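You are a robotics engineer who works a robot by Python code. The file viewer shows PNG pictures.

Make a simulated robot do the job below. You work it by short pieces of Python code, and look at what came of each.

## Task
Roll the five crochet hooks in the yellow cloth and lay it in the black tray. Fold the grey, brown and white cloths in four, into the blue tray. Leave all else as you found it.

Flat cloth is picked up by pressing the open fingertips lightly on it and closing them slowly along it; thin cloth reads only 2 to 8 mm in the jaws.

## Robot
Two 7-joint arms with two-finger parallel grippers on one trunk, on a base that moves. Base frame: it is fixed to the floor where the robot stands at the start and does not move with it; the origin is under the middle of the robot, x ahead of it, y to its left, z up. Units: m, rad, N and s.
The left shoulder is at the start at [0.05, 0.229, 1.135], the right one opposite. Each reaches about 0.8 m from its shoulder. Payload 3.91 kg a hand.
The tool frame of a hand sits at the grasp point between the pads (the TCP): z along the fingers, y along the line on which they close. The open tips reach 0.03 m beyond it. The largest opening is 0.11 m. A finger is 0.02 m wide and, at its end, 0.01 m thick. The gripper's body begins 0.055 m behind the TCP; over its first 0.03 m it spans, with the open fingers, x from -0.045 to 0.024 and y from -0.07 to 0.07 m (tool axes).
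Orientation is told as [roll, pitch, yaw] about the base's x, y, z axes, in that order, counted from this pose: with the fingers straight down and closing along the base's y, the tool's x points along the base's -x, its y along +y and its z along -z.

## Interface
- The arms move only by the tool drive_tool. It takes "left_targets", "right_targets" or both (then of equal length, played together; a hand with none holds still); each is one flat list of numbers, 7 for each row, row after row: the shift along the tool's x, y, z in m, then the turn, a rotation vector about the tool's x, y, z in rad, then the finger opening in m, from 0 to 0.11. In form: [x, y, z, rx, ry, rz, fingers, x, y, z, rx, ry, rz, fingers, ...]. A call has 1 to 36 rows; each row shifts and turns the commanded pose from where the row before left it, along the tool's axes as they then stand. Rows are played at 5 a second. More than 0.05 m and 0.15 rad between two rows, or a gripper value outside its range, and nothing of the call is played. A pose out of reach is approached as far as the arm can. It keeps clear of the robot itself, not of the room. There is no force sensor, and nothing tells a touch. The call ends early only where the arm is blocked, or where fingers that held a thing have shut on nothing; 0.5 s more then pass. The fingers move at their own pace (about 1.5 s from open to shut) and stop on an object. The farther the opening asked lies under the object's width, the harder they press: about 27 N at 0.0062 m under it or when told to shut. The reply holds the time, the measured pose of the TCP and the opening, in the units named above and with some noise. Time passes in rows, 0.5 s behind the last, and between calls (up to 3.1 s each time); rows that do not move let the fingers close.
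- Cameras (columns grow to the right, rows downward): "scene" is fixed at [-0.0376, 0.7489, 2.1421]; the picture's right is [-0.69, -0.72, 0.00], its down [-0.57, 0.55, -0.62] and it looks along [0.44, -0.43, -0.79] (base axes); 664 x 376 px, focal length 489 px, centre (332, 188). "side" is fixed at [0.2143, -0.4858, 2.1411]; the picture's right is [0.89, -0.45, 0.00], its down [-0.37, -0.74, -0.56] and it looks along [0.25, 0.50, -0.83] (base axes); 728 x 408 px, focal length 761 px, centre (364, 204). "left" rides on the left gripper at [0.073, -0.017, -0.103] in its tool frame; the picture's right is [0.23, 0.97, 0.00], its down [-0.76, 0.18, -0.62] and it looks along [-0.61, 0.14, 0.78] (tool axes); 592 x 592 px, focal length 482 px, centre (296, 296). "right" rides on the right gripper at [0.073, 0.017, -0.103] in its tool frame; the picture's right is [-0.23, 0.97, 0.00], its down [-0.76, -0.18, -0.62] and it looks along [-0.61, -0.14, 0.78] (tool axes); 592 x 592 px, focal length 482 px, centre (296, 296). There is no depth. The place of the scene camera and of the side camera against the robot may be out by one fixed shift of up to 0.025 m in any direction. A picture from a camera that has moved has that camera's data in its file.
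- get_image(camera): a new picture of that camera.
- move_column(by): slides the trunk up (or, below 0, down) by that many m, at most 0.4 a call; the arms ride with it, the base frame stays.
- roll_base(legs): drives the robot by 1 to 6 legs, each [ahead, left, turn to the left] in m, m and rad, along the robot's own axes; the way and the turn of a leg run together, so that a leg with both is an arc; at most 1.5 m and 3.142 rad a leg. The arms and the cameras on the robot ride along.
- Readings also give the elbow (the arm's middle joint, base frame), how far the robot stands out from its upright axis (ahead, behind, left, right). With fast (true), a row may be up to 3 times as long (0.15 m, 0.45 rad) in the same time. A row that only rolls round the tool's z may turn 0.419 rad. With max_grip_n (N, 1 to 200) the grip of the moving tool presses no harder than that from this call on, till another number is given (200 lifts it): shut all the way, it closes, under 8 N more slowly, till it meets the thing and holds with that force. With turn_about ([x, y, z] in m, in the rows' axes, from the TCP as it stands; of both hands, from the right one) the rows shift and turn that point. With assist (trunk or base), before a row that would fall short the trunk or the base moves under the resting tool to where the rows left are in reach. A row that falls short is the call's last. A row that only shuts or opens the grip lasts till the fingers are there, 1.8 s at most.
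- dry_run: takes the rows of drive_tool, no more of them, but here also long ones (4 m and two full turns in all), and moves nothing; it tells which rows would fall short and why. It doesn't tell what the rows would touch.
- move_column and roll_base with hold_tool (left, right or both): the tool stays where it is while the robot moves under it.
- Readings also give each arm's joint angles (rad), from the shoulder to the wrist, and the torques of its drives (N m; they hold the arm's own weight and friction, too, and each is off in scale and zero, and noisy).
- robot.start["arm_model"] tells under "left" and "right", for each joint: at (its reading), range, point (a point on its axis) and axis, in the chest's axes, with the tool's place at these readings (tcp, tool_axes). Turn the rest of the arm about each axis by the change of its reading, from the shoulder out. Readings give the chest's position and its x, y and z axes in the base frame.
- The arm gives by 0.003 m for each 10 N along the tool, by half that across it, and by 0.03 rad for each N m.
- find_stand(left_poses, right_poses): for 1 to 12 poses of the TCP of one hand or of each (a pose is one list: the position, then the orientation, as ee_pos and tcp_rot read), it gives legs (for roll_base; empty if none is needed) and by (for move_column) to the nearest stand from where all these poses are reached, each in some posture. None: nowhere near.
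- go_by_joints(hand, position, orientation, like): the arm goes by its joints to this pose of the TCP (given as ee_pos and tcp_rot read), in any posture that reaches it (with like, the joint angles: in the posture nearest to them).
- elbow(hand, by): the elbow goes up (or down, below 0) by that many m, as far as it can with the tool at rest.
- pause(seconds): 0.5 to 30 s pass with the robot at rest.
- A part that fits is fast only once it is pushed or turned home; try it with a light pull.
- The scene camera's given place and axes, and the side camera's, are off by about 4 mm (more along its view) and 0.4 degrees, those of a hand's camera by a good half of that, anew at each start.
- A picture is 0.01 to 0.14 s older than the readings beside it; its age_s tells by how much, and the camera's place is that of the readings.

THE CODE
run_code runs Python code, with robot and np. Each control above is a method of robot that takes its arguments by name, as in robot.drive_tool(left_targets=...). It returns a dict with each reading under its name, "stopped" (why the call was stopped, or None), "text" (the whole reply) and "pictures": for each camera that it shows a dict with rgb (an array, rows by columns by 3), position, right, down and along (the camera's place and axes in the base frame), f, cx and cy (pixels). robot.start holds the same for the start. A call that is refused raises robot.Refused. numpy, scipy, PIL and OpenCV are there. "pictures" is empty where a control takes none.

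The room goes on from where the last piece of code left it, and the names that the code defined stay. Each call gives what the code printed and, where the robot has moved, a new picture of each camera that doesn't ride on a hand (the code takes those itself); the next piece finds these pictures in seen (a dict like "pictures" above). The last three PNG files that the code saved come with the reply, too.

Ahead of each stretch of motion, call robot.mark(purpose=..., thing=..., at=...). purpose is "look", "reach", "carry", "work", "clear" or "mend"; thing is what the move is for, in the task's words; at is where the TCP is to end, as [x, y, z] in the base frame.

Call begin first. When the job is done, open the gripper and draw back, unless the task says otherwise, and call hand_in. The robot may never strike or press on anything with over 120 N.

Request:
begin()

```text
The code runs in /workdir/runs/start0.
time: 0.0
left_ee_pos: [0.3431, 0.2424, 1.2914]
left_tcp_rot: [-0.004, 0.002, 0.002]
left_width: 0.1101
left_joint angles: [-0.202, 2.475, 0.824, 1.599, 2.524, -1.861, 0.67]
left_joint torques: [6.54, 3.88, 3.4, -4.44, 0.07, 0.03, 0.04]
left_elbow: [0.114, 0.409, 1.3799]
right_ee_pos: [0.4113, -0.0763, 1.3591]
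right_tcp_rot: [0.002, -0.002, -0.007]
right_width: 0.1101
right_joint angles: [2.662, 0.086, -2.149, 0.869, -0.492, 2.009, -2.436]
right_joint torques: [9.86, 0.75, 2.35, -4.66, 0.15, -0.11, 0.06]
right_elbow: [0.2029, -0.2389, 1.4051]
trunk travel left (down, up): [-0.355, 0.148]
robot x, y, heading: [-0.0008, -0.0031, 0.001]
stands out: [0.46, 0.3, 0.48, 0.31]
chest position: [-0.0, -0.0, 1.1348]
chest axes: [[1.0, 0.0, 0.0], [0.0, 1.0, 0.0], [0.0, 0.0, 1.0]]
at 0 s; pictures: scene, side
```

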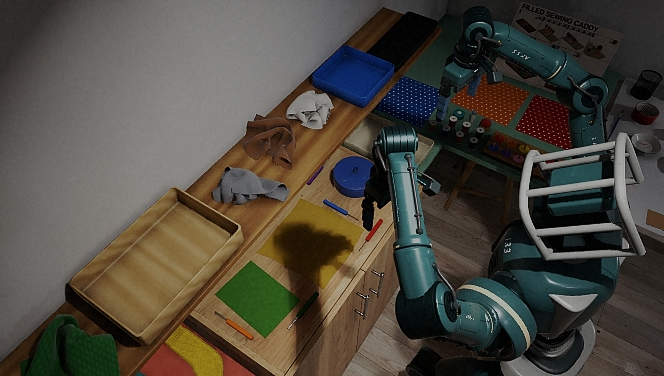

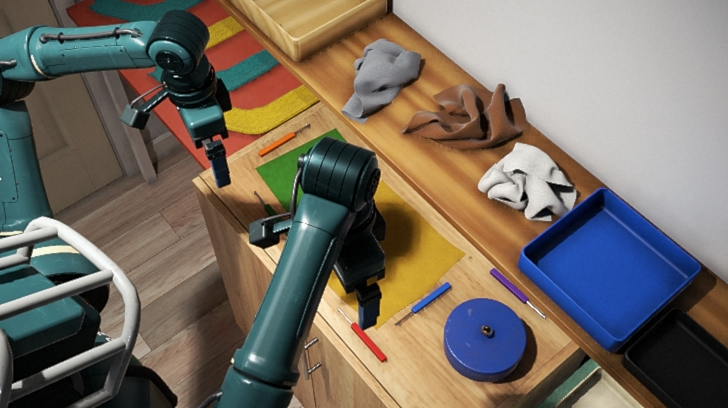

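```python
from PIL import Image
import json
print(robot.start.keys())
for k,v in robot.start.items():
    if k not in('pictures',): print(k, v)
P={}
for c in ['scene','side','left','right']:
    r=robot.get_image(camera=c)
    P[c]=r['pictures'][c]
    print(c,{k:v for k,v in P[c].items() if k!='rgb'})
def up(p,name,s=2,crop=None):
    im=Image.fromarray(np.asarray(p['rgb']).astype(np.uint8))
    if crop: im=im.crop(crop)
    im=im.resize((int(im.width*s),int(im.height*s)),Image.LANCZOS); im.save(name)
up(P['scene'],'scene.png',2.5)
up(P['left'],'left.png',1.5)
up(P['right'],'right.png',1.5)
```

```text
dict_keys(['stopped', 'text', 'time', 'left_ee_pos', 'left_tcp_rot', 'left_width', 'left_joint angles', 'left_joint torques', 'left_elbow', 'right_ee_pos', 'right_tcp_rot', 'right_width', 'right_joint angles', 'right_joint torques', 'right_elbow', 'trunk travel left (down, up)', 'robot x, y, heading', 'stands out', 'chest position', 'chest axes', 'pictures', 'arm_model'])
stopped None
text time: 0.0
left_ee_pos: [0.3431, 0.2424, 1.2914]
left_tcp_rot: [-0.004, 0.002, 0.002]
left_width: 0.1101
left_joint angles: [-0.202, 2.475, 0.824, 1.599, 2.524, -1.861, 0.67]
left_joint torques: [6.54, 3.88, 3.4, -4.44, 0.07, 0.03, 0.04]
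left_elbow: [0.114, 0.409, 1.3799]
right_ee_pos: [0.4113, -0.0763, 1.3591]
right_tcp_rot: [0.002, -0.002, -0.007]
right_width: 0.1101
right_joint angles: [2.662, 0.086, -2.149, 0.869, -0.492, 2.009, -2.436]
right_joint torques: [9.86, 0.75, 2.35, -4.66, 0.15, -0.11, 0.06]
right_elbow: [0.2029, -0.2389, 1.4051]
trunk travel left (down, up): [-0.355, 0.148]
robot x, y, heading: [-0.0008, -0.0031, 0.001]
stands out: [0.46, 0.3, 0.48, 0.31]
chest position: [-0.0, -0.0, 1.1348]
chest axes: [[1.0, 0.0, 0.0], [0.0, 1.0, 0.0], [0.0, 0.0, 1.0]]
time 0.0
left_ee_pos [0.3431, 0.2424, 1.2914]
left_tcp_rot [-0.004, 0.002, 0.002]
left_width 0.1101
left_joint angles [-0.202, 2.475, 0.824, 1.599, 2.524, -1.861, 0.67]
left_joint torques [6.54, 3.88, 3.4, -4.44, 0.07, 0.03, 0.04]
left_elbow [0.114, 0.409, 1.3799]
right_ee_pos [0.4113, -0.0763, 1.3591]
right_tcp_rot [0.002, -0.002, -0.007]
right_width 0.1101
right_joint angles [2.662, 0.086, -2.149, 0.869, -0.492, 2.009, -2.436]
right_joint torques [9.86, 0.75, 2.35, -4.66, 0.15, -0.11, 0.06]
right_elbow [0.2029, -0.2389, 1.4051]
trunk travel left (down, up) [-0.355, 0.148]
robot x, y, heading [-0.0008, -0.0031, 0.001]
stands out [0.46, 0.3, 0.48, 0.31]
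chest position [-0.0, -0.0, 1.1348]
chest axes [[1.0, 0.0, 0.0], [0.0, 1.0, 0.0], [0.0, 0.0, 1.0]]
arm_model {'left': {'at': [-0.20159, 2.47523, 0.82292, 1.59785, 2.52305, -1.86, 0.66968], 'range': [[-1.15192, 2.96706], [-0.40143, 2.56563], [-2.56563, 2.56563], [0.03491, 2.51327], [-2.86234, 2.86234], [-2.00713, 2.00713], [-3.00197, 3.00197]], 'point': [[0.05, 0.1646, 0.0], [0.05, 0.229, 0.0], [0.0646, 0.2865, 0.0716], [0.1139, 0.4091, 0.2449], [0.1897, 0.3642, 0.288], [0.3432, 0.2433, 0.3465], [0.3432, 0.2431, 0.2915]], 'axis': [[0.0, -1.0, 0.0], [0.9797, 0.0, -0.2002], [-0.1574, -0.6182, -0.7701], [0.6342, 0.5345, -0.5587], [-0.7525, 0.5929, -0.2869], [-0.6198, -0.7848, 0.0039], [0.0011, 0.0041, 1.0]], 'slides': [False, False, False, False, False, False, False], 'tcp': [0.343, 0.2425, 0.1565], 'tool_axes': [[-1.0, -0.0013, 0.0011], [-0.0013, 1.0, -0.0041], [-0.0011, -0.0041, -1.0]]}, 'right': {'at': [2.66198, 0.08604, -2.1492, 0.869, -0.49271, 2.00887, -2.43613], 'range': [[-1.15192, 2.96706], [-0.40143, 2.56563], [-2.56563, 2.56563], [0.03491, 2.51327], [-2.86234, 2.86234], [-2.00713, 2.00713], [-3.00197, 3.00197]], 'point': [[0.05, -0.1646, 0.0], [0.05, -0.229, 0.0], [0.0928, -0.237, 0.0822], [0.2029, -0.239, 0.2702], [0.2697, -0.1952, 0.3271], [0.411, -0.0766, 0.4142], [0.4111, -0.0765, 0.3592]], 'axis': [[0.0, -1.0, 0.0], [0.8872, 0.0, -0.4615], [0.4597, -0.086, 0.8839], [-0.7211, 0.5447, 0.4281], [0.6926, 0.5816, 0.4267], [-0.6432, 0.7657, 0.0004], [0.0019, 0.002, -1.0]], 'slides': [False, False, False, False, False, False, False], 'tcp': [0.4113, -0.0762, 0.2242], 'tool_axes': [[-1.0, 0.0069, -0.0019], [0.0069, 1.0, 0.0021], [0.0019, 0.002, -1.0]]}}
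scene {'position': array([-0.0376,  0.7489,  2.1421]), 'right': array([-0.6924, -0.7215,  0.    ]), 'down': array([-0.5689,  0.546 , -0.6151]), 'along': array([ 0.4437, -0.4259, -0.7885]), 'f': 489.1, 'cx': 332.0, 'cy': 188.0, 'age_s': 0.06}
side {'position': array([ 0.2143, -0.4858,  2.1411]), 'right': array([ 0.8926, -0.4508,  0.    ]), 'down': array([-0.3726, -0.7378, -0.5629]), 'along': array([ 0.2537,  0.5024, -0.8266]), 'f': 761.3, 'cx': 364.0, 'cy': 204.0, 'age_s': 0.044}
left {'position': array([0.2705, 0.2259, 1.3951]), 'right': array([-0.2294,  0.9733, -0.0046]), 'down': array([0.7614, 0.1824, 0.6221]), 'along': array([ 0.6064,  0.1393, -0.7829]), 'f': 481.8, 'cx': 296.0, 'cy': 296.0, 'age_s': 0.044}
right {'position': array([ 0.3385, -0.0587,  1.4626]), 'right': array([0.2328, 0.9726, 0.002 ]), 'down': array([ 0.7588, -0.1829,  0.625 ]), 'along': array([ 0.6083, -0.144 , -0.7805]), 'f': 481.8, 'cx': 296.0, 'cy': 296.0, 'age_s': 0.021}
at 0 s; pictures: scene.png, left.png, right.png
```

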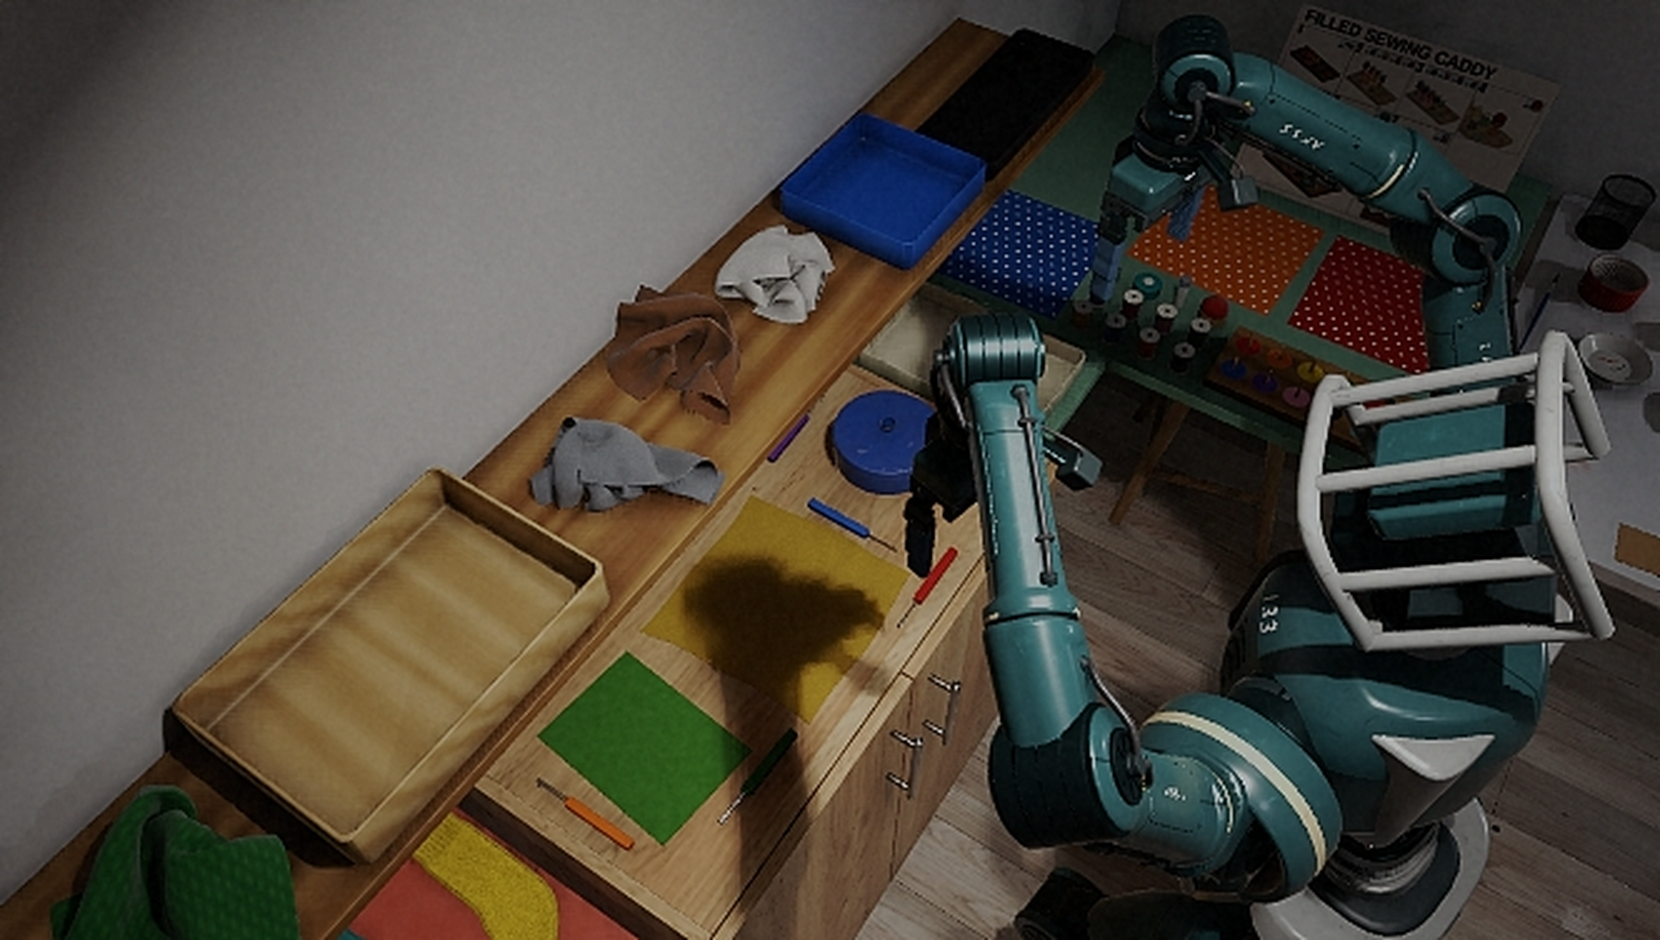

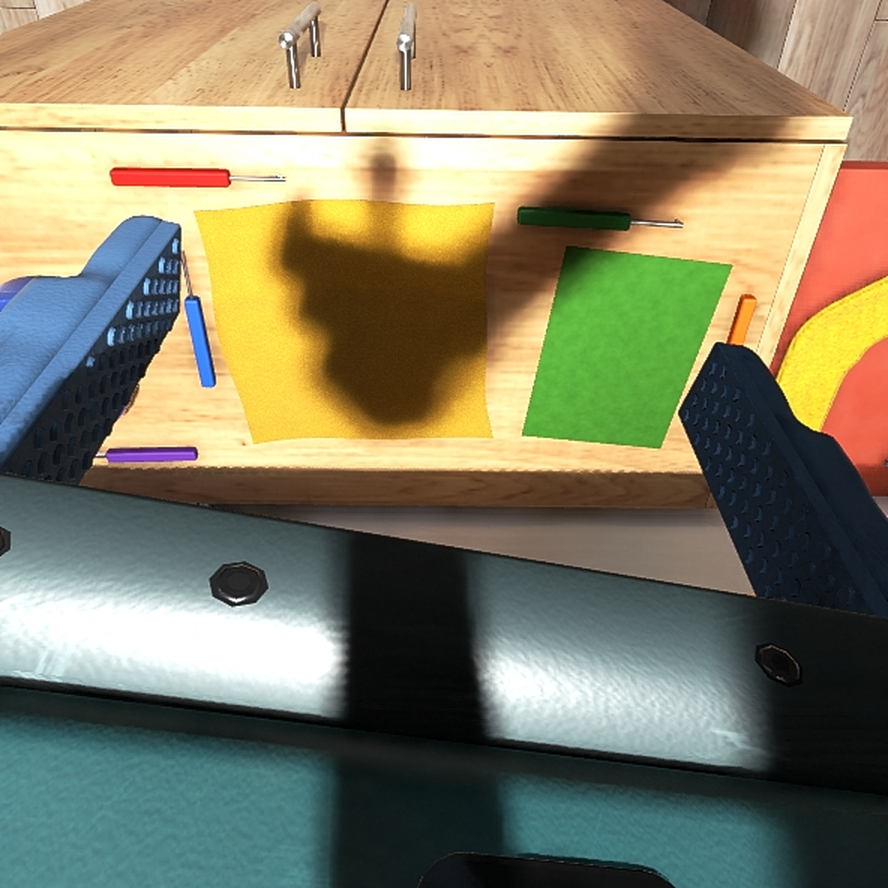

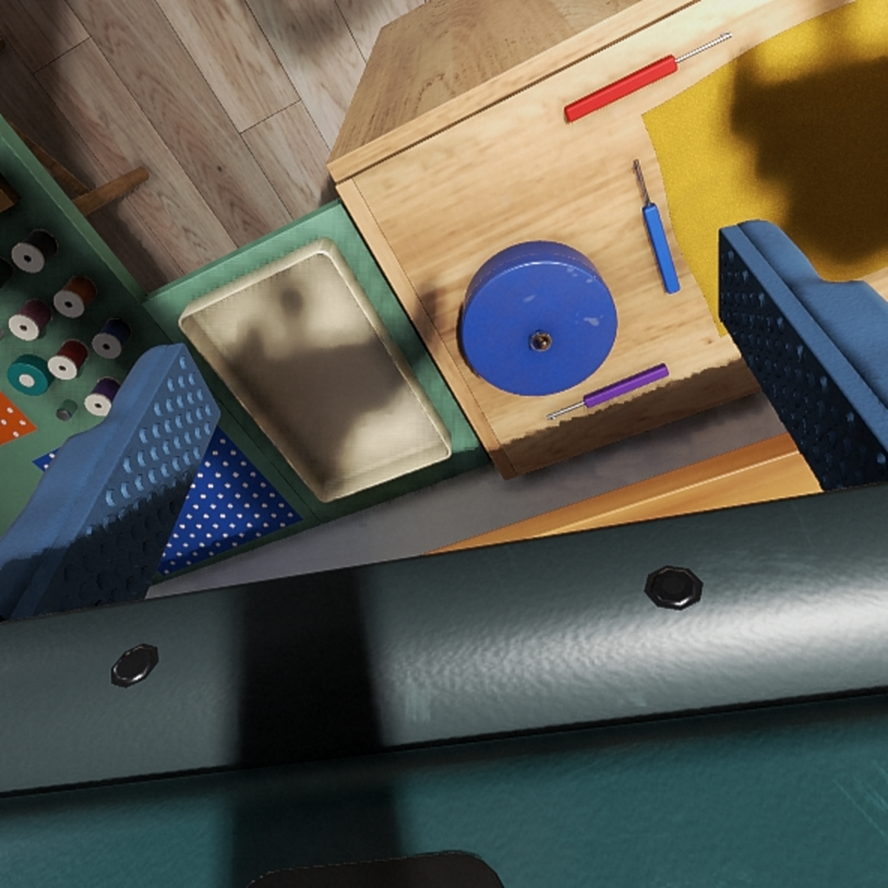

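```python
up(P['side'],'side.png',2.5)
def ray(p,u,v):
    d=p['along']+p['right']*(u-p['cx'])/p['f']+p['down']*(v-p['cy'])/p['f']
    return np.array(p['position']),d/np.linalg.norm(d)
def onz(p,u,v,z):
    o,d=ray(p,u,v); return o+d*(z-o[2])/d[2]
def proj(p,X):
    r=np.asarray(X,float)-p['position']
    z=r@p['along']; return np.stack([p['cx']+p['f']*(r@p['right'])/z,p['cy']+p['f']*(r@p['down'])/z],-1)
def tri(*obs):
    A=np.zeros((3,3));b=np.zeros(3);R=[]
    for p,u,v in obs:
        o,d=ray(p,u,v);M=np.eye(3)-np.outer(d,d);A+=M;b+=M@o;R.append((o,M))
    X=np.linalg.solve(A,b)
    return X.round(4),[round(float(np.linalg.norm(M@(X-o))),4) for o,M in R]
up(P['scene'],'sc1.png',5,(170,130,450,376))
up(P['scene'],'sc2.png',5,(190,0,460,220))
```

```text
at 0 s; pictures: side.png, sc1.png, sc2.png
```

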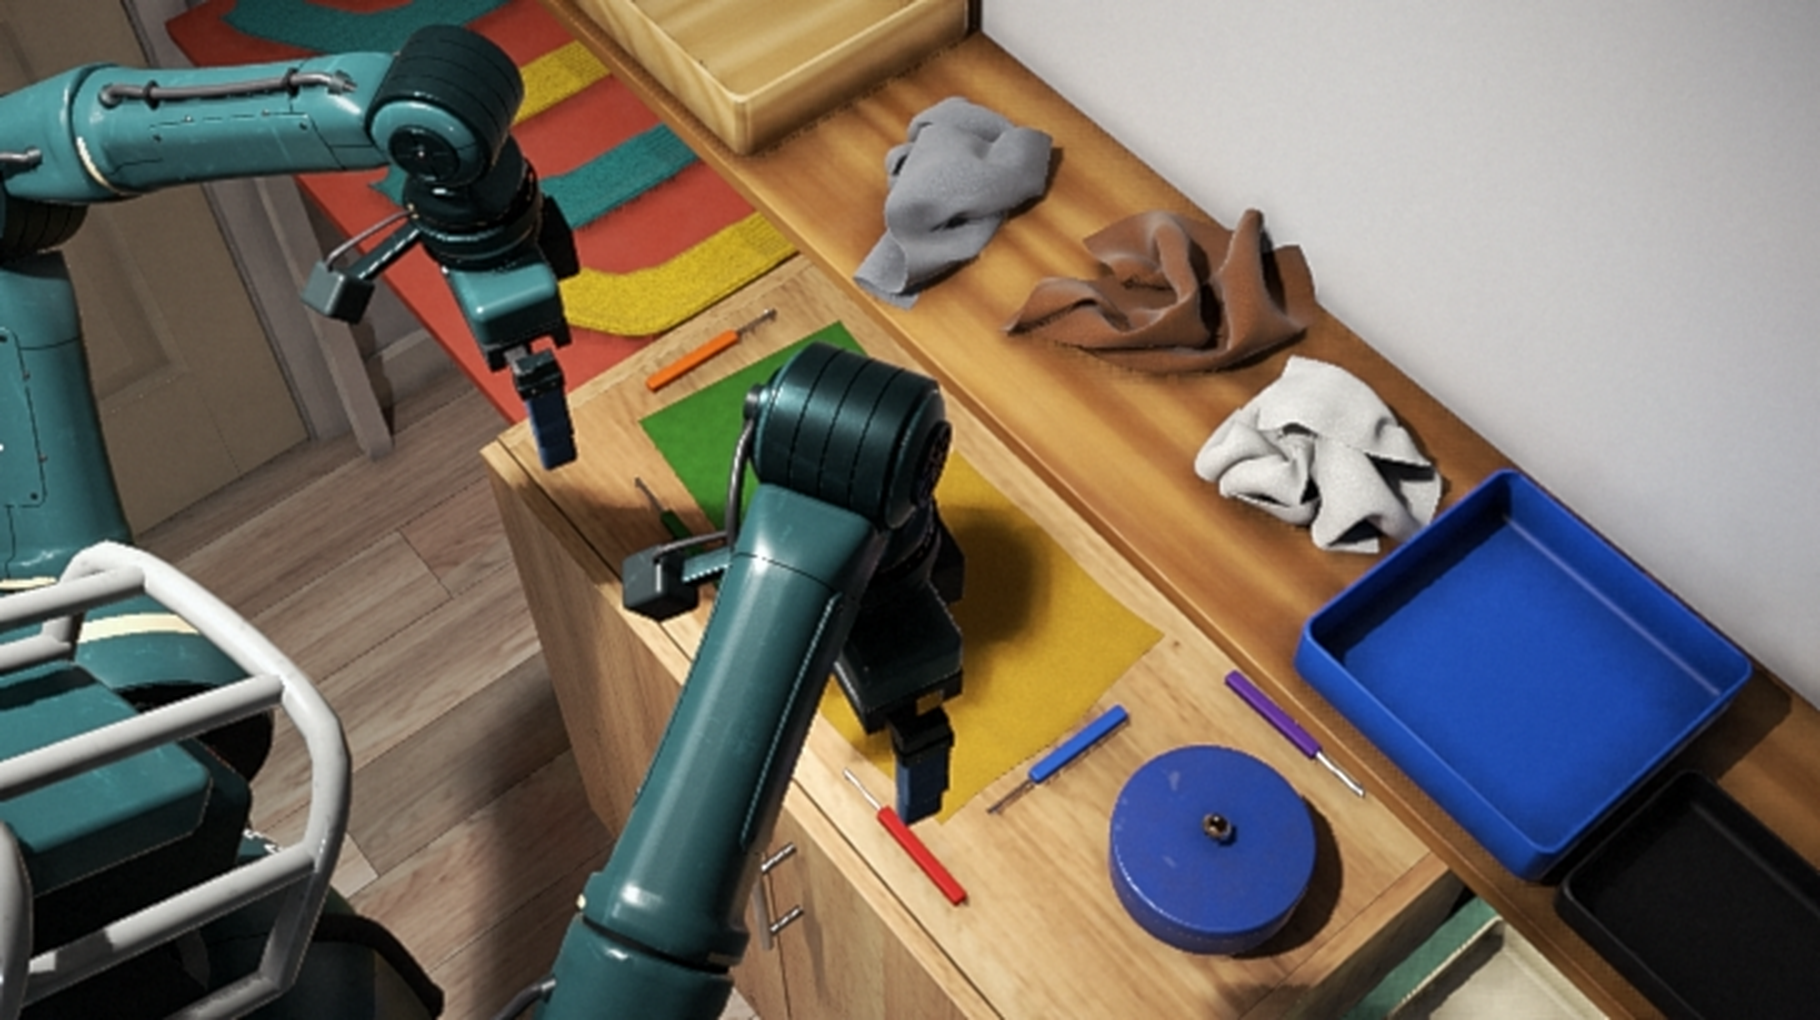

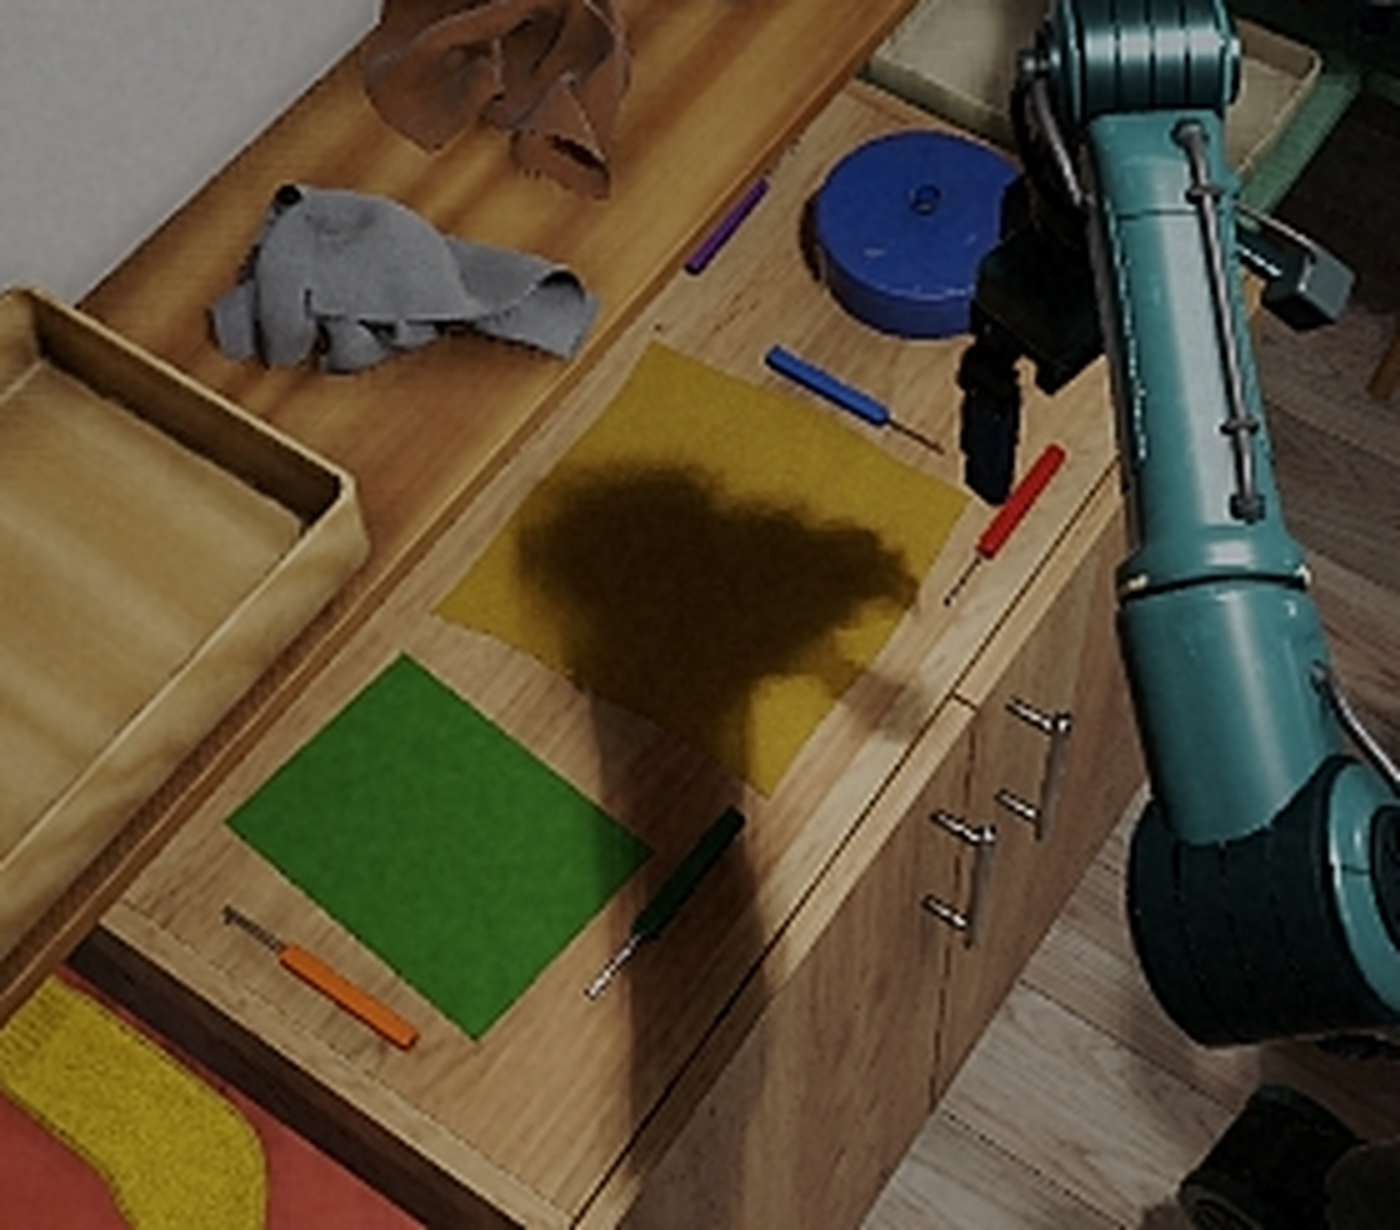

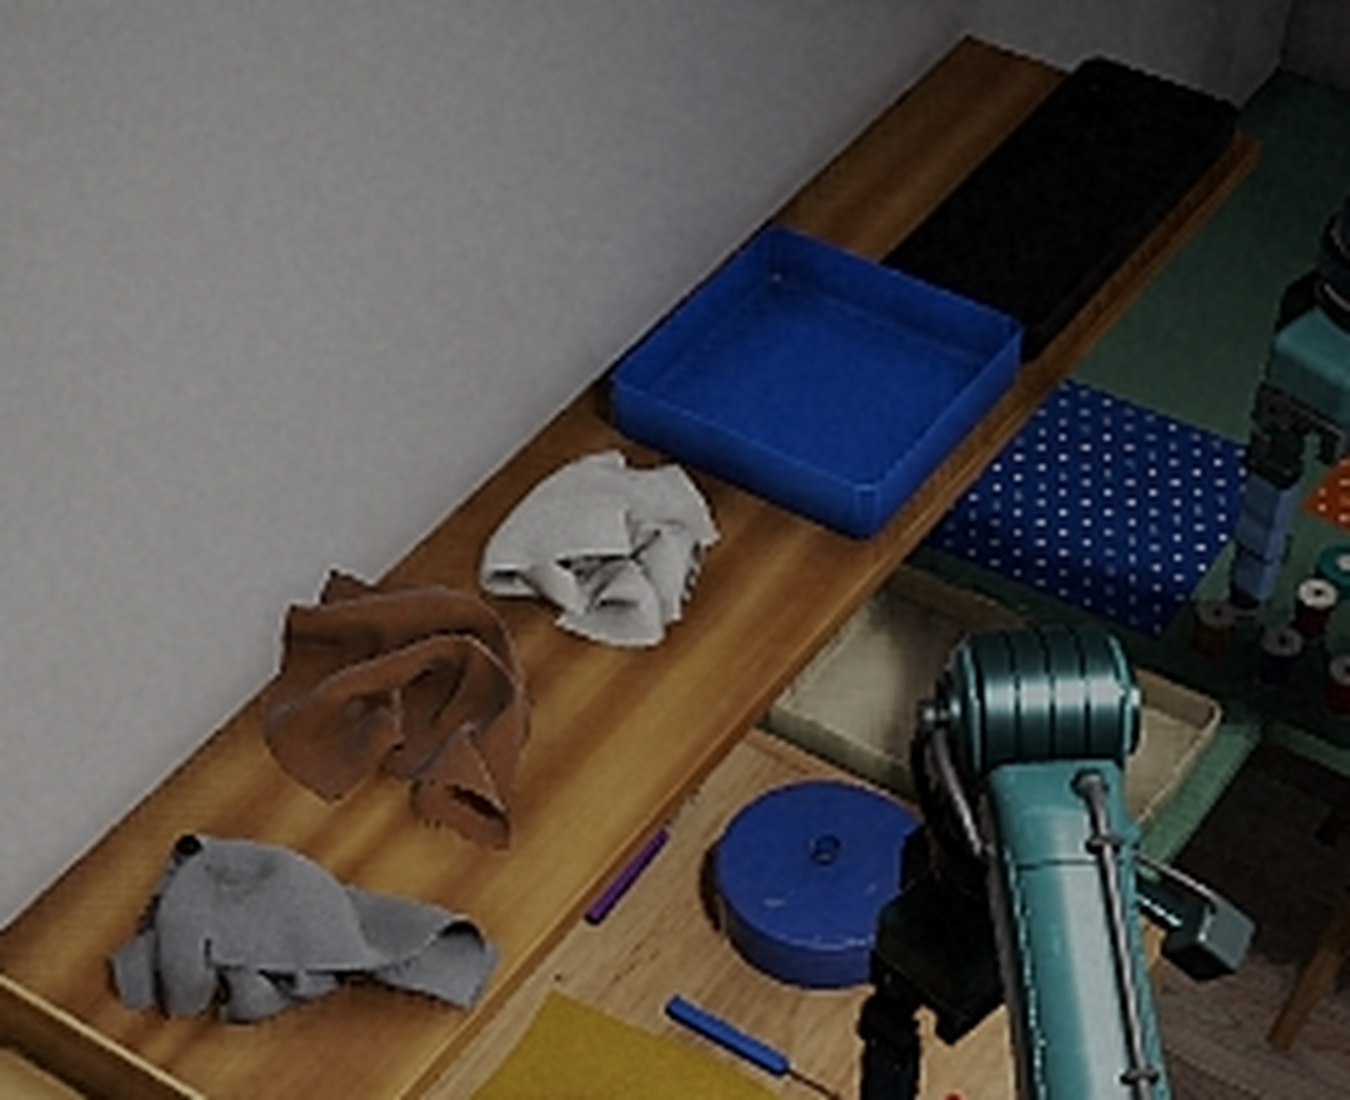

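```python
S,D,L,R=P['scene'],P['side'],P['left'],P['right']
s1=lambda x,y:(S,170+x/5,130+y/5)
s2=lambda x,y:(S,190+x/5,0+y/5)
s0=lambda x,y:(S,x/2.5,y/2.5)
d0=lambda x,y:(D,x/2.5,y/2.5)
l0=lambda x,y:(L,x/1.5,y/1.5)
r0=lambda x,y:(R,x/1.5,y/1.5)
pts={
'Y far right':[s1(652,340),d0(1165,635),l0(254,443),r0(722,338)],
'Y far left':[s1(437,610),l0(491,437)],
'Y near left':[s1(768,797),l0(494,204)],
'Y near right':[s1(970,497),d0(943,822),l0(194,211),r0(642,115)],
'G far left':[s1(225,822),d0(840,321),l0(661,448)],
'G near left':[s1(477,1041),d0(639,420),l0(732,265)],
'G far right':[s1(403,651),l0(522,435)],
'G near right':[s1(655,853),l0(566,246)],
'red end':[s1(1058,450),d0(960,897),l0(112,177),r0(568,114)],
'red neck':[s1(985,550),d0(884,814),l0(230,178),r0(676,63)],
'red tip':[s1(947,603),d0(846,772),l0(285,178),r0(731,36)],
'blue end':[s1(772,355),d0(1123,712),l0(209,386),r0(673,291)],
'blue neck':[s1(886,417),d0(1034,775),l0(192,297),r0(649,205)],
'blue tip':[s1(943,452),d0(989,811),r0(636,160)],
'purple end':[s1(692,268),d0(1231,678),l0(197,454),r0(667,370)],
'purple neck':[s1(764,186),d0(1315,751),l0(107,455),r0(585,402)],
'purple tip':[d0(1362,795),r0(548,418)],
'orange end':[s1(412,1042),d0(651,385),l0(748,296)],
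'orange neck':[s1(285,954),d0(738,335)],
'orange tip':[s1(224,910),d0(775,312)],
'green end':[s1(738,815),l0(518,215)],
'green neck':[s1(640,933),l0(630,221),d0(666,514)],
'green tip':[s1(588,996),l0(683,223),d0(637,480)],
'tin knob':[s1(925,197),d0(1217,826),r0(540,341)],
'blue tray rim near-left':[s2(868,487),d0(1305,627)],
'blue tray rim far-left':[s2(612,378),d0(1507,470)],
'blue tray rim far-right':[s2(775,229),d0(1750,665)],
'blue tray rim near-right':[s2(1020,325),d0(1543,855)],
'blue tray bottom near-left':[s2(860,538),d0(1297,665)],
'wood tray rim near right':[s1(350,478),d0(742,98)],
'wood tray bottom near right':[s1(367,555),d0(745,153)],
'grey corner':[s2(473,1008),d0(855,280)],
'brown corner':[s2(507,848),d0(1005,330)],
}
for k,v in pts.items(): 
    print(k,*tri(*v))
print()
for k in ['Y far right','Y near right','red end','red neck','red tip','blue end','blue neck','purple end','purple neck']:
    v=pts[k]; print(k,'fixed',*tri(*v[:2]),'hand',*tri(*v[2:]))
```

```text
Y far right [0.766  0.1326 0.8048] [0.0065, 0.013, 0.0076, 0.0127]
Y far left [0.6923 0.3739 0.8168] [0.0052, 0.0052]
Y near left [0.462  0.3115 0.8093] [0.0079, 0.0079]
Y near right [0.5307 0.0667 0.7967] [0.0075, 0.0125, 0.0083, 0.0118]
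G far left [0.6704 0.5506 0.8015] [0.0032, 0.0086, 0.0099]
G near left [0.4649 0.5279 0.7995] [0.0034, 0.0091, 0.0121]
G far right [0.6877 0.4056 0.8097] [0.0052, 0.0052]
G near right [0.4842 0.3821 0.8041] [0.0082, 0.0082]
red end [0.5129 0.0035 0.8049] [0.008, 0.0131, 0.0093, 0.0119]
red neck [0.494  0.0937 0.801 ] [0.0083, 0.0148, 0.0095, 0.0137]
red tip [0.4837 0.1382 0.8011] [0.0079, 0.0148, 0.0089, 0.014]
blue end [0.6989 0.0849 0.8082] [0.0074, 0.0134, 0.0098, 0.0119]
blue neck [0.6083 0.0669 0.8066] [0.0067, 0.0115, 0.0082, 0.0108]
blue tip [0.5625 0.0558 0.8033] [0.0049, 0.0101, 0.0149]
purple end [0.7911 0.0741 0.8083] [0.0063, 0.0137, 0.0094, 0.0119]
purple neck [ 0.8117 -0.0144  0.8105] [0.0079, 0.0108, 0.0081, 0.011]
purple tip [ 0.8178 -0.064   0.8215] [0.0117, 0.0117]
orange end [0.4878 0.5548 0.804 ] [0.0035, 0.0083, 0.0112]
orange neck [0.5765 0.5757 0.7964] [0.0024, 0.0024]
orange tip [0.6196 0.5852 0.7981] [0.0046, 0.0046]
green end [0.4653 0.3329 0.8114] [0.0081, 0.0081]
green neck [0.4468 0.4221 0.8052] [0.0027, 0.0125, 0.01]
green tip [0.4391 0.4673 0.8029] [0.0021, 0.0122, 0.0103]
tin knob [ 0.6883 -0.0546  0.8666] [0.004, 0.0094, 0.0127]
blue tray rim near-left [ 0.6851 -0.0758  1.1717] [0.0023, 0.0023]
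blue tray rim far-left [ 0.8636 -0.0355  1.1694] [0.0029, 0.0029]
blue tray rim far-right [ 0.9035 -0.2143  1.1691] [0.0012, 0.0012]
blue tray rim near-right [ 0.7244 -0.2556  1.1684] [0.0037, 0.0037]
blue tray bottom near-left [ 0.6886 -0.077   1.1273] [0.0035, 0.0035]
wood tray rim near right [0.5634 0.4655 1.1883] [0.0035, 0.0035]
wood tray bottom near right [0.5615 0.4693 1.1293] [0.0017, 0.0017]
grey corner [0.5807 0.321  1.1306] [0.0027, 0.0027]
brown corner [0.6536 0.2362 1.1266] [0.0018, 0.0018]

Y far right fixed [0.7616 0.1293 0.7937] [0.0029, 0.0029] hand [0.7847 0.1369 0.7948] [0.0029, 0.0029]
Y near right fixed [0.5222 0.0634 0.7925] [0.0024, 0.0024] hand [0.5415 0.0697 0.795 ] [0.0018, 0.0018]
red end fixed [ 5.034e-01 -5.000e-04  8.020e-01] [0.0026, 0.0026] hand [0.5237 0.0067 0.804 ] [0.0013, 0.0013]
red neck fixed [0.4844 0.0881 0.7974] [0.0033, 0.0033] hand [0.5055 0.0989 0.7987] [0.0024, 0.0024]
red tip fixed [0.474  0.1338 0.797 ] [0.0034, 0.0034] hand [0.4954 0.1428 0.7989] [0.0027, 0.0027]
blue end fixed [0.6927 0.081  0.7988] [0.0027, 0.0027] hand [0.7167 0.0885 0.7986] [0.0012, 0.0012]
blue neck fixed [0.6013 0.0629 0.802 ] [0.0023, 0.0023] hand [0.6219 0.0702 0.7981] [0.0017, 0.0017]
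purple end fixed [0.7868 0.0691 0.7978] [0.0031, 0.0031] hand [0.8116 0.0784 0.7966] [0.002, 0.002]
purple neck fixed [ 0.8077 -0.0178  0.8   ] [0.0012, 0.0012] hand [ 0.8297 -0.0136  0.8023] [0.0015, 0.0015]
at 0 s; pictures: none, as the robot has not moved
```

```python
import cv2
from scipy.optimize import least_squares
from scipy.spatial.transform import Rotation as Rot
cams={'scene':S,'side':D,'left':L,'right':R}
nm={id(v):k for k,v in cams.items()}
def adj(p,t,r):
    q=dict(p);M=Rot.from_rotvec(r).as_matrix()
    q['position']=p['position']+t
    for k in('right','down','along'): q[k]=M@p[k]
    return q
keys=[k for k in pts if 'tray' not in k]+['grey corner','brown corner']
keys=list(pts.keys())
X0=np.array([tri(*pts[k])[0] for k in keys])
def unpack(x):
    sh=x[:3];c={}
    for i,k in enumerate(cams):
        t=x[3+6*i:6+6*i];r=x[6+6*i:9+6*i]
        c[k]=(t+(sh if i<2 else 0),r)
    return c,x[27:].reshape(-1,3)
flat=[i for i,k in enumerate(keys) if k[:2] in('Y ','G ')]
def res(x):
    c,X=unpack(x);C={k:adj(cams[k],*c[k]) for k in cams};o=[]
    for i,k in enumerate(keys):
        w=0.3 if ('tray' in k or 'corner' in k) else 1
        for p,u,v in pts[k]:
            o+=list(w*(proj(C[nm[id(p)]],X[i])-[u,v])/0.7)
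    o+=list(x[:3]/0.02)
    for i in range(4):
        o+=list(x[3+6*i:6+6*i]/(0.004 if i<2 else 0.003));o+=list(x[6+6*i:9+6*i]/(0.006 if i<2 else 0.006))
    o+=list((X[flat,2]-X[flat,2].mean())/0.001)
    return np.array(o)
sol=least_squares(res,np.r_[np.zeros(27),X0.ravel()],loss='soft_l1')
CAL,XX=unpack(sol.x)
print(CAL, np.sqrt(np.mean(sol.fun**2)))
W={k:XX[i] for i,k in enumerate(keys)}
for k in keys: print(k,W[k].round(4))
def fix(p,name):
    return adj(p,*CAL[name]) if name in('scene','side') else p
Sf,Df,Lf,Rf=[adj(cams[k],*CAL[k]) for k in cams]
zt=np.mean([W[keys[i]][2] for i in flat]);print('zt',zt)
a=onz(Lf,0/1.5,129/1.5,zt);b=onz(Lf,848/1.5,142/1.5,zt);c=onz(Rf,336/1.5,184/1.5,zt)
print(a,b,c,np.arctan2(-(b-c)[0],(b-c)[1]))
```

```text
{'scene': (array([0.01302775, 0.00863346, 0.00164969]), array([ 0.0006644 , -0.00124986, -0.00027764])), 'side': (array([0.01358801, 0.00796118, 0.00208823]), array([ 0.00039283, -0.00369289, -0.00310947])), 'left': (array([ 9.15951254e-05, -8.05607018e-04,  7.71980807e-04]), array([ 0.00360734,  0.00130176, -0.00073212])), 'right': (array([-0.00034011,  0.00062122, -0.00081743]), array([-0.00266378,  0.0044668 ,  0.00417942]))} 0.4178342963295101
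Y far right [0.7814 0.1375 0.7936]
Y far left [0.7155 0.3798 0.7936]
Y near left [0.4753 0.3159 0.7935]
Y near right [0.5396 0.0702 0.7934]
G far left [0.6885 0.5609 0.7934]
G near left [0.4797 0.537  0.7935]
G far right [0.706  0.4115 0.7933]
G near right [0.4966 0.3875 0.7933]
red end [0.5217 0.0071 0.8023]
red neck [0.5035 0.0987 0.7961]
red tip [0.4931 0.1429 0.7966]
blue end [0.7125 0.0891 0.7989]
blue neck [0.6195 0.0708 0.7979]
blue tip [0.5753 0.0616 0.7972]
purple end [0.8072 0.0788 0.7969]
purple neck [ 0.8262 -0.0121  0.8021]
purple tip [ 0.8427 -0.0561  0.7954]
orange end [0.503  0.5641 0.7968]
orange neck [0.5965 0.5852 0.7958]
orange tip [0.6394 0.5946 0.7972]
green end [0.4784 0.3377 0.7972]
green neck [0.4608 0.4305 0.7999]
green tip [0.4529 0.4759 0.7977]
tin knob [ 0.7033 -0.0499  0.8586]
blue tray rim near-left [ 0.7028 -0.0683  1.1724]
blue tray rim far-left [ 0.8819 -0.0284  1.17  ]
blue tray rim far-right [ 0.9225 -0.2075  1.1701]
blue tray rim near-right [ 0.7409 -0.2488  1.1685]
blue tray bottom near-left [ 0.7058 -0.0696  1.1275]
wood tray rim near right [0.5818 0.4742 1.1887]
wood tray bottom near right [0.5804 0.4781 1.1299]
grey corner [0.599  0.3295 1.1312]
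brown corner [0.6724 0.2444 1.1274]
zt 0.7934423097249428
[ 0.50711761 -0.0805901   0.79344231] [0.36243395 0.57774928 0.79344231] [ 0.53537499 -0.20748482  0.79344231] 0.21678052852705387
at 0 s; pictures: none, as the robot has not moved
```

```python
TH=0.218
U=np.array([np.cos(TH),np.sin(TH),0]);V=np.array([-np.sin(TH),np.cos(TH),0]);Z=np.array([0,0,1.])
RW=np.stack([U,V,Z],1)   # work frame -> base
def B(u,v=None,z=None):
    a=np.array([u,v,z],float) if v is not None else np.asarray(u,float)
    return a@RW.T
def Wk(X): return np.asarray(X,float)@RW
def ortho(p,z,ur,vr,res=0.001,gain=1.0,grid=0.05,gam=1.0):
    us=np.arange(ur[1],ur[0],-res);vs=np.arange(vr[1],vr[0],-res)
    vv,uu=np.meshgrid(vs,us)
    X=B(np.stack([uu,vv,np.full_like(uu,z)],-1))
    q=proj(p,X)-0.5
    src=np.asarray(p['rgb']).astype(np.float32)
    im=cv2.remap(src,q[...,0].astype(np.float32),q[...,1].astype(np.float32),cv2.INTER_CUBIC)
    im[((X-p['position'])@p['along'])<0]=0
    im=np.ascontiguousarray(np.clip(255*(np.clip(im,0,255)/255*gain)**gam,0,255).astype(np.uint8))
    if grid:
        ov=im.copy()
        for u in np.arange(np.ceil(ur[0]/grid)*grid,ur[1],grid):
            y=int(round((ur[1]-u)/res));cv2.line(ov,(0,y),(im.shape[1],y),(0,255,255),1);cv2.putText(im,'%.2f'%u,(2,y-2),0,0.42,(255,0,255),1);cv2.putText(ov,'%.2f'%u,(2,y-2),0,0.42,(255,0,255),1)
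        for v in np.arange(np.ceil(vr[0]/grid)*grid,vr[1],grid):
            x=int(round((vr[1]-v)/res));cv2.line(ov,(x,0),(x,im.shape[0]),(0,255,255),1);cv2.putText(im,'%.2f'%v,(x+2,12),0,0.42,(255,0,255),1);cv2.putText(ov,'%.2f'%v,(x+2,12),0,0.42,(255,0,255),1)
        im=cv2.addWeighted(im,0.7,ov,0.3,0)
    return im
def save(im,n): Image.fromarray(im).save(n)
for k in keys: print(k,Wk(W[k]).round(4))
save(np.vstack([ortho(Lf,zt,(0.38,0.95),(-0.4,0.55),0.0008),ortho(Rf,zt,(0.38,0.95),(-0.4,0.55),0.0008)]),'o1.png')
save(np.vstack([ortho(Df,1.125,(0.58,0.98),(-0.8,0.45),0.0008),ortho(Sf,1.125,(0.58,0.98),(-0.8,0.45),0.0008,gain=1.5,gam=0.6)]),'o2.png')
```

```text
Y far right [ 0.7927 -0.0348  0.7936]
Y far left [0.7807 0.216  0.7936]
Y near left [0.5324 0.2056 0.7935]
Y near right [ 0.542  -0.0481  0.7934]
G far left [0.7936 0.3987 0.7934]
G near left [0.5845 0.4206 0.7935]
G far right [0.7783 0.2491 0.7933]
G near right [0.5686 0.2709 0.7933]
red end [ 0.5109 -0.1059  0.8023]
red neck [ 0.5129 -0.0125  0.7961]
red tip [0.5123 0.0329 0.7966]
blue end [ 0.7149 -0.0671  0.7989]
blue neck [ 0.6202 -0.0648  0.7979]
blue tip [ 0.5751 -0.0643  0.7972]
purple end [ 0.8051 -0.0977  0.7969]
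purple neck [ 0.8041 -0.1905  0.8021]
purple tip [ 0.8107 -0.237   0.7954]
orange end [0.6131 0.4419 0.7968]
orange neck [0.7089 0.4423 0.7958]
orange tip [0.7529 0.4422 0.7972]
green end [0.5401 0.2262 0.7972]
green neck [0.543  0.3206 0.7999]
green tip [0.5451 0.3667 0.7977]
tin knob [ 0.6758 -0.2008  0.8586]
blue tray rim near-left [ 0.6714 -0.2187  1.1724]
blue tray rim far-left [ 0.8549 -0.2184  1.17  ]
blue tray rim far-right [ 0.8558 -0.4021  1.1701]
blue tray rim near-right [ 0.6696 -0.4031  1.1685]
blue tray bottom near-left [ 0.6741 -0.2206  1.1275]
wood tray rim near right [0.6706 0.3372 1.1887]
wood tray bottom near right [0.6701 0.3413 1.1299]
grey corner [0.6561 0.1921 1.1312]
brown corner [0.7093 0.0932 1.1274]
at 0 s; pictures: o1.png, o2.png
```

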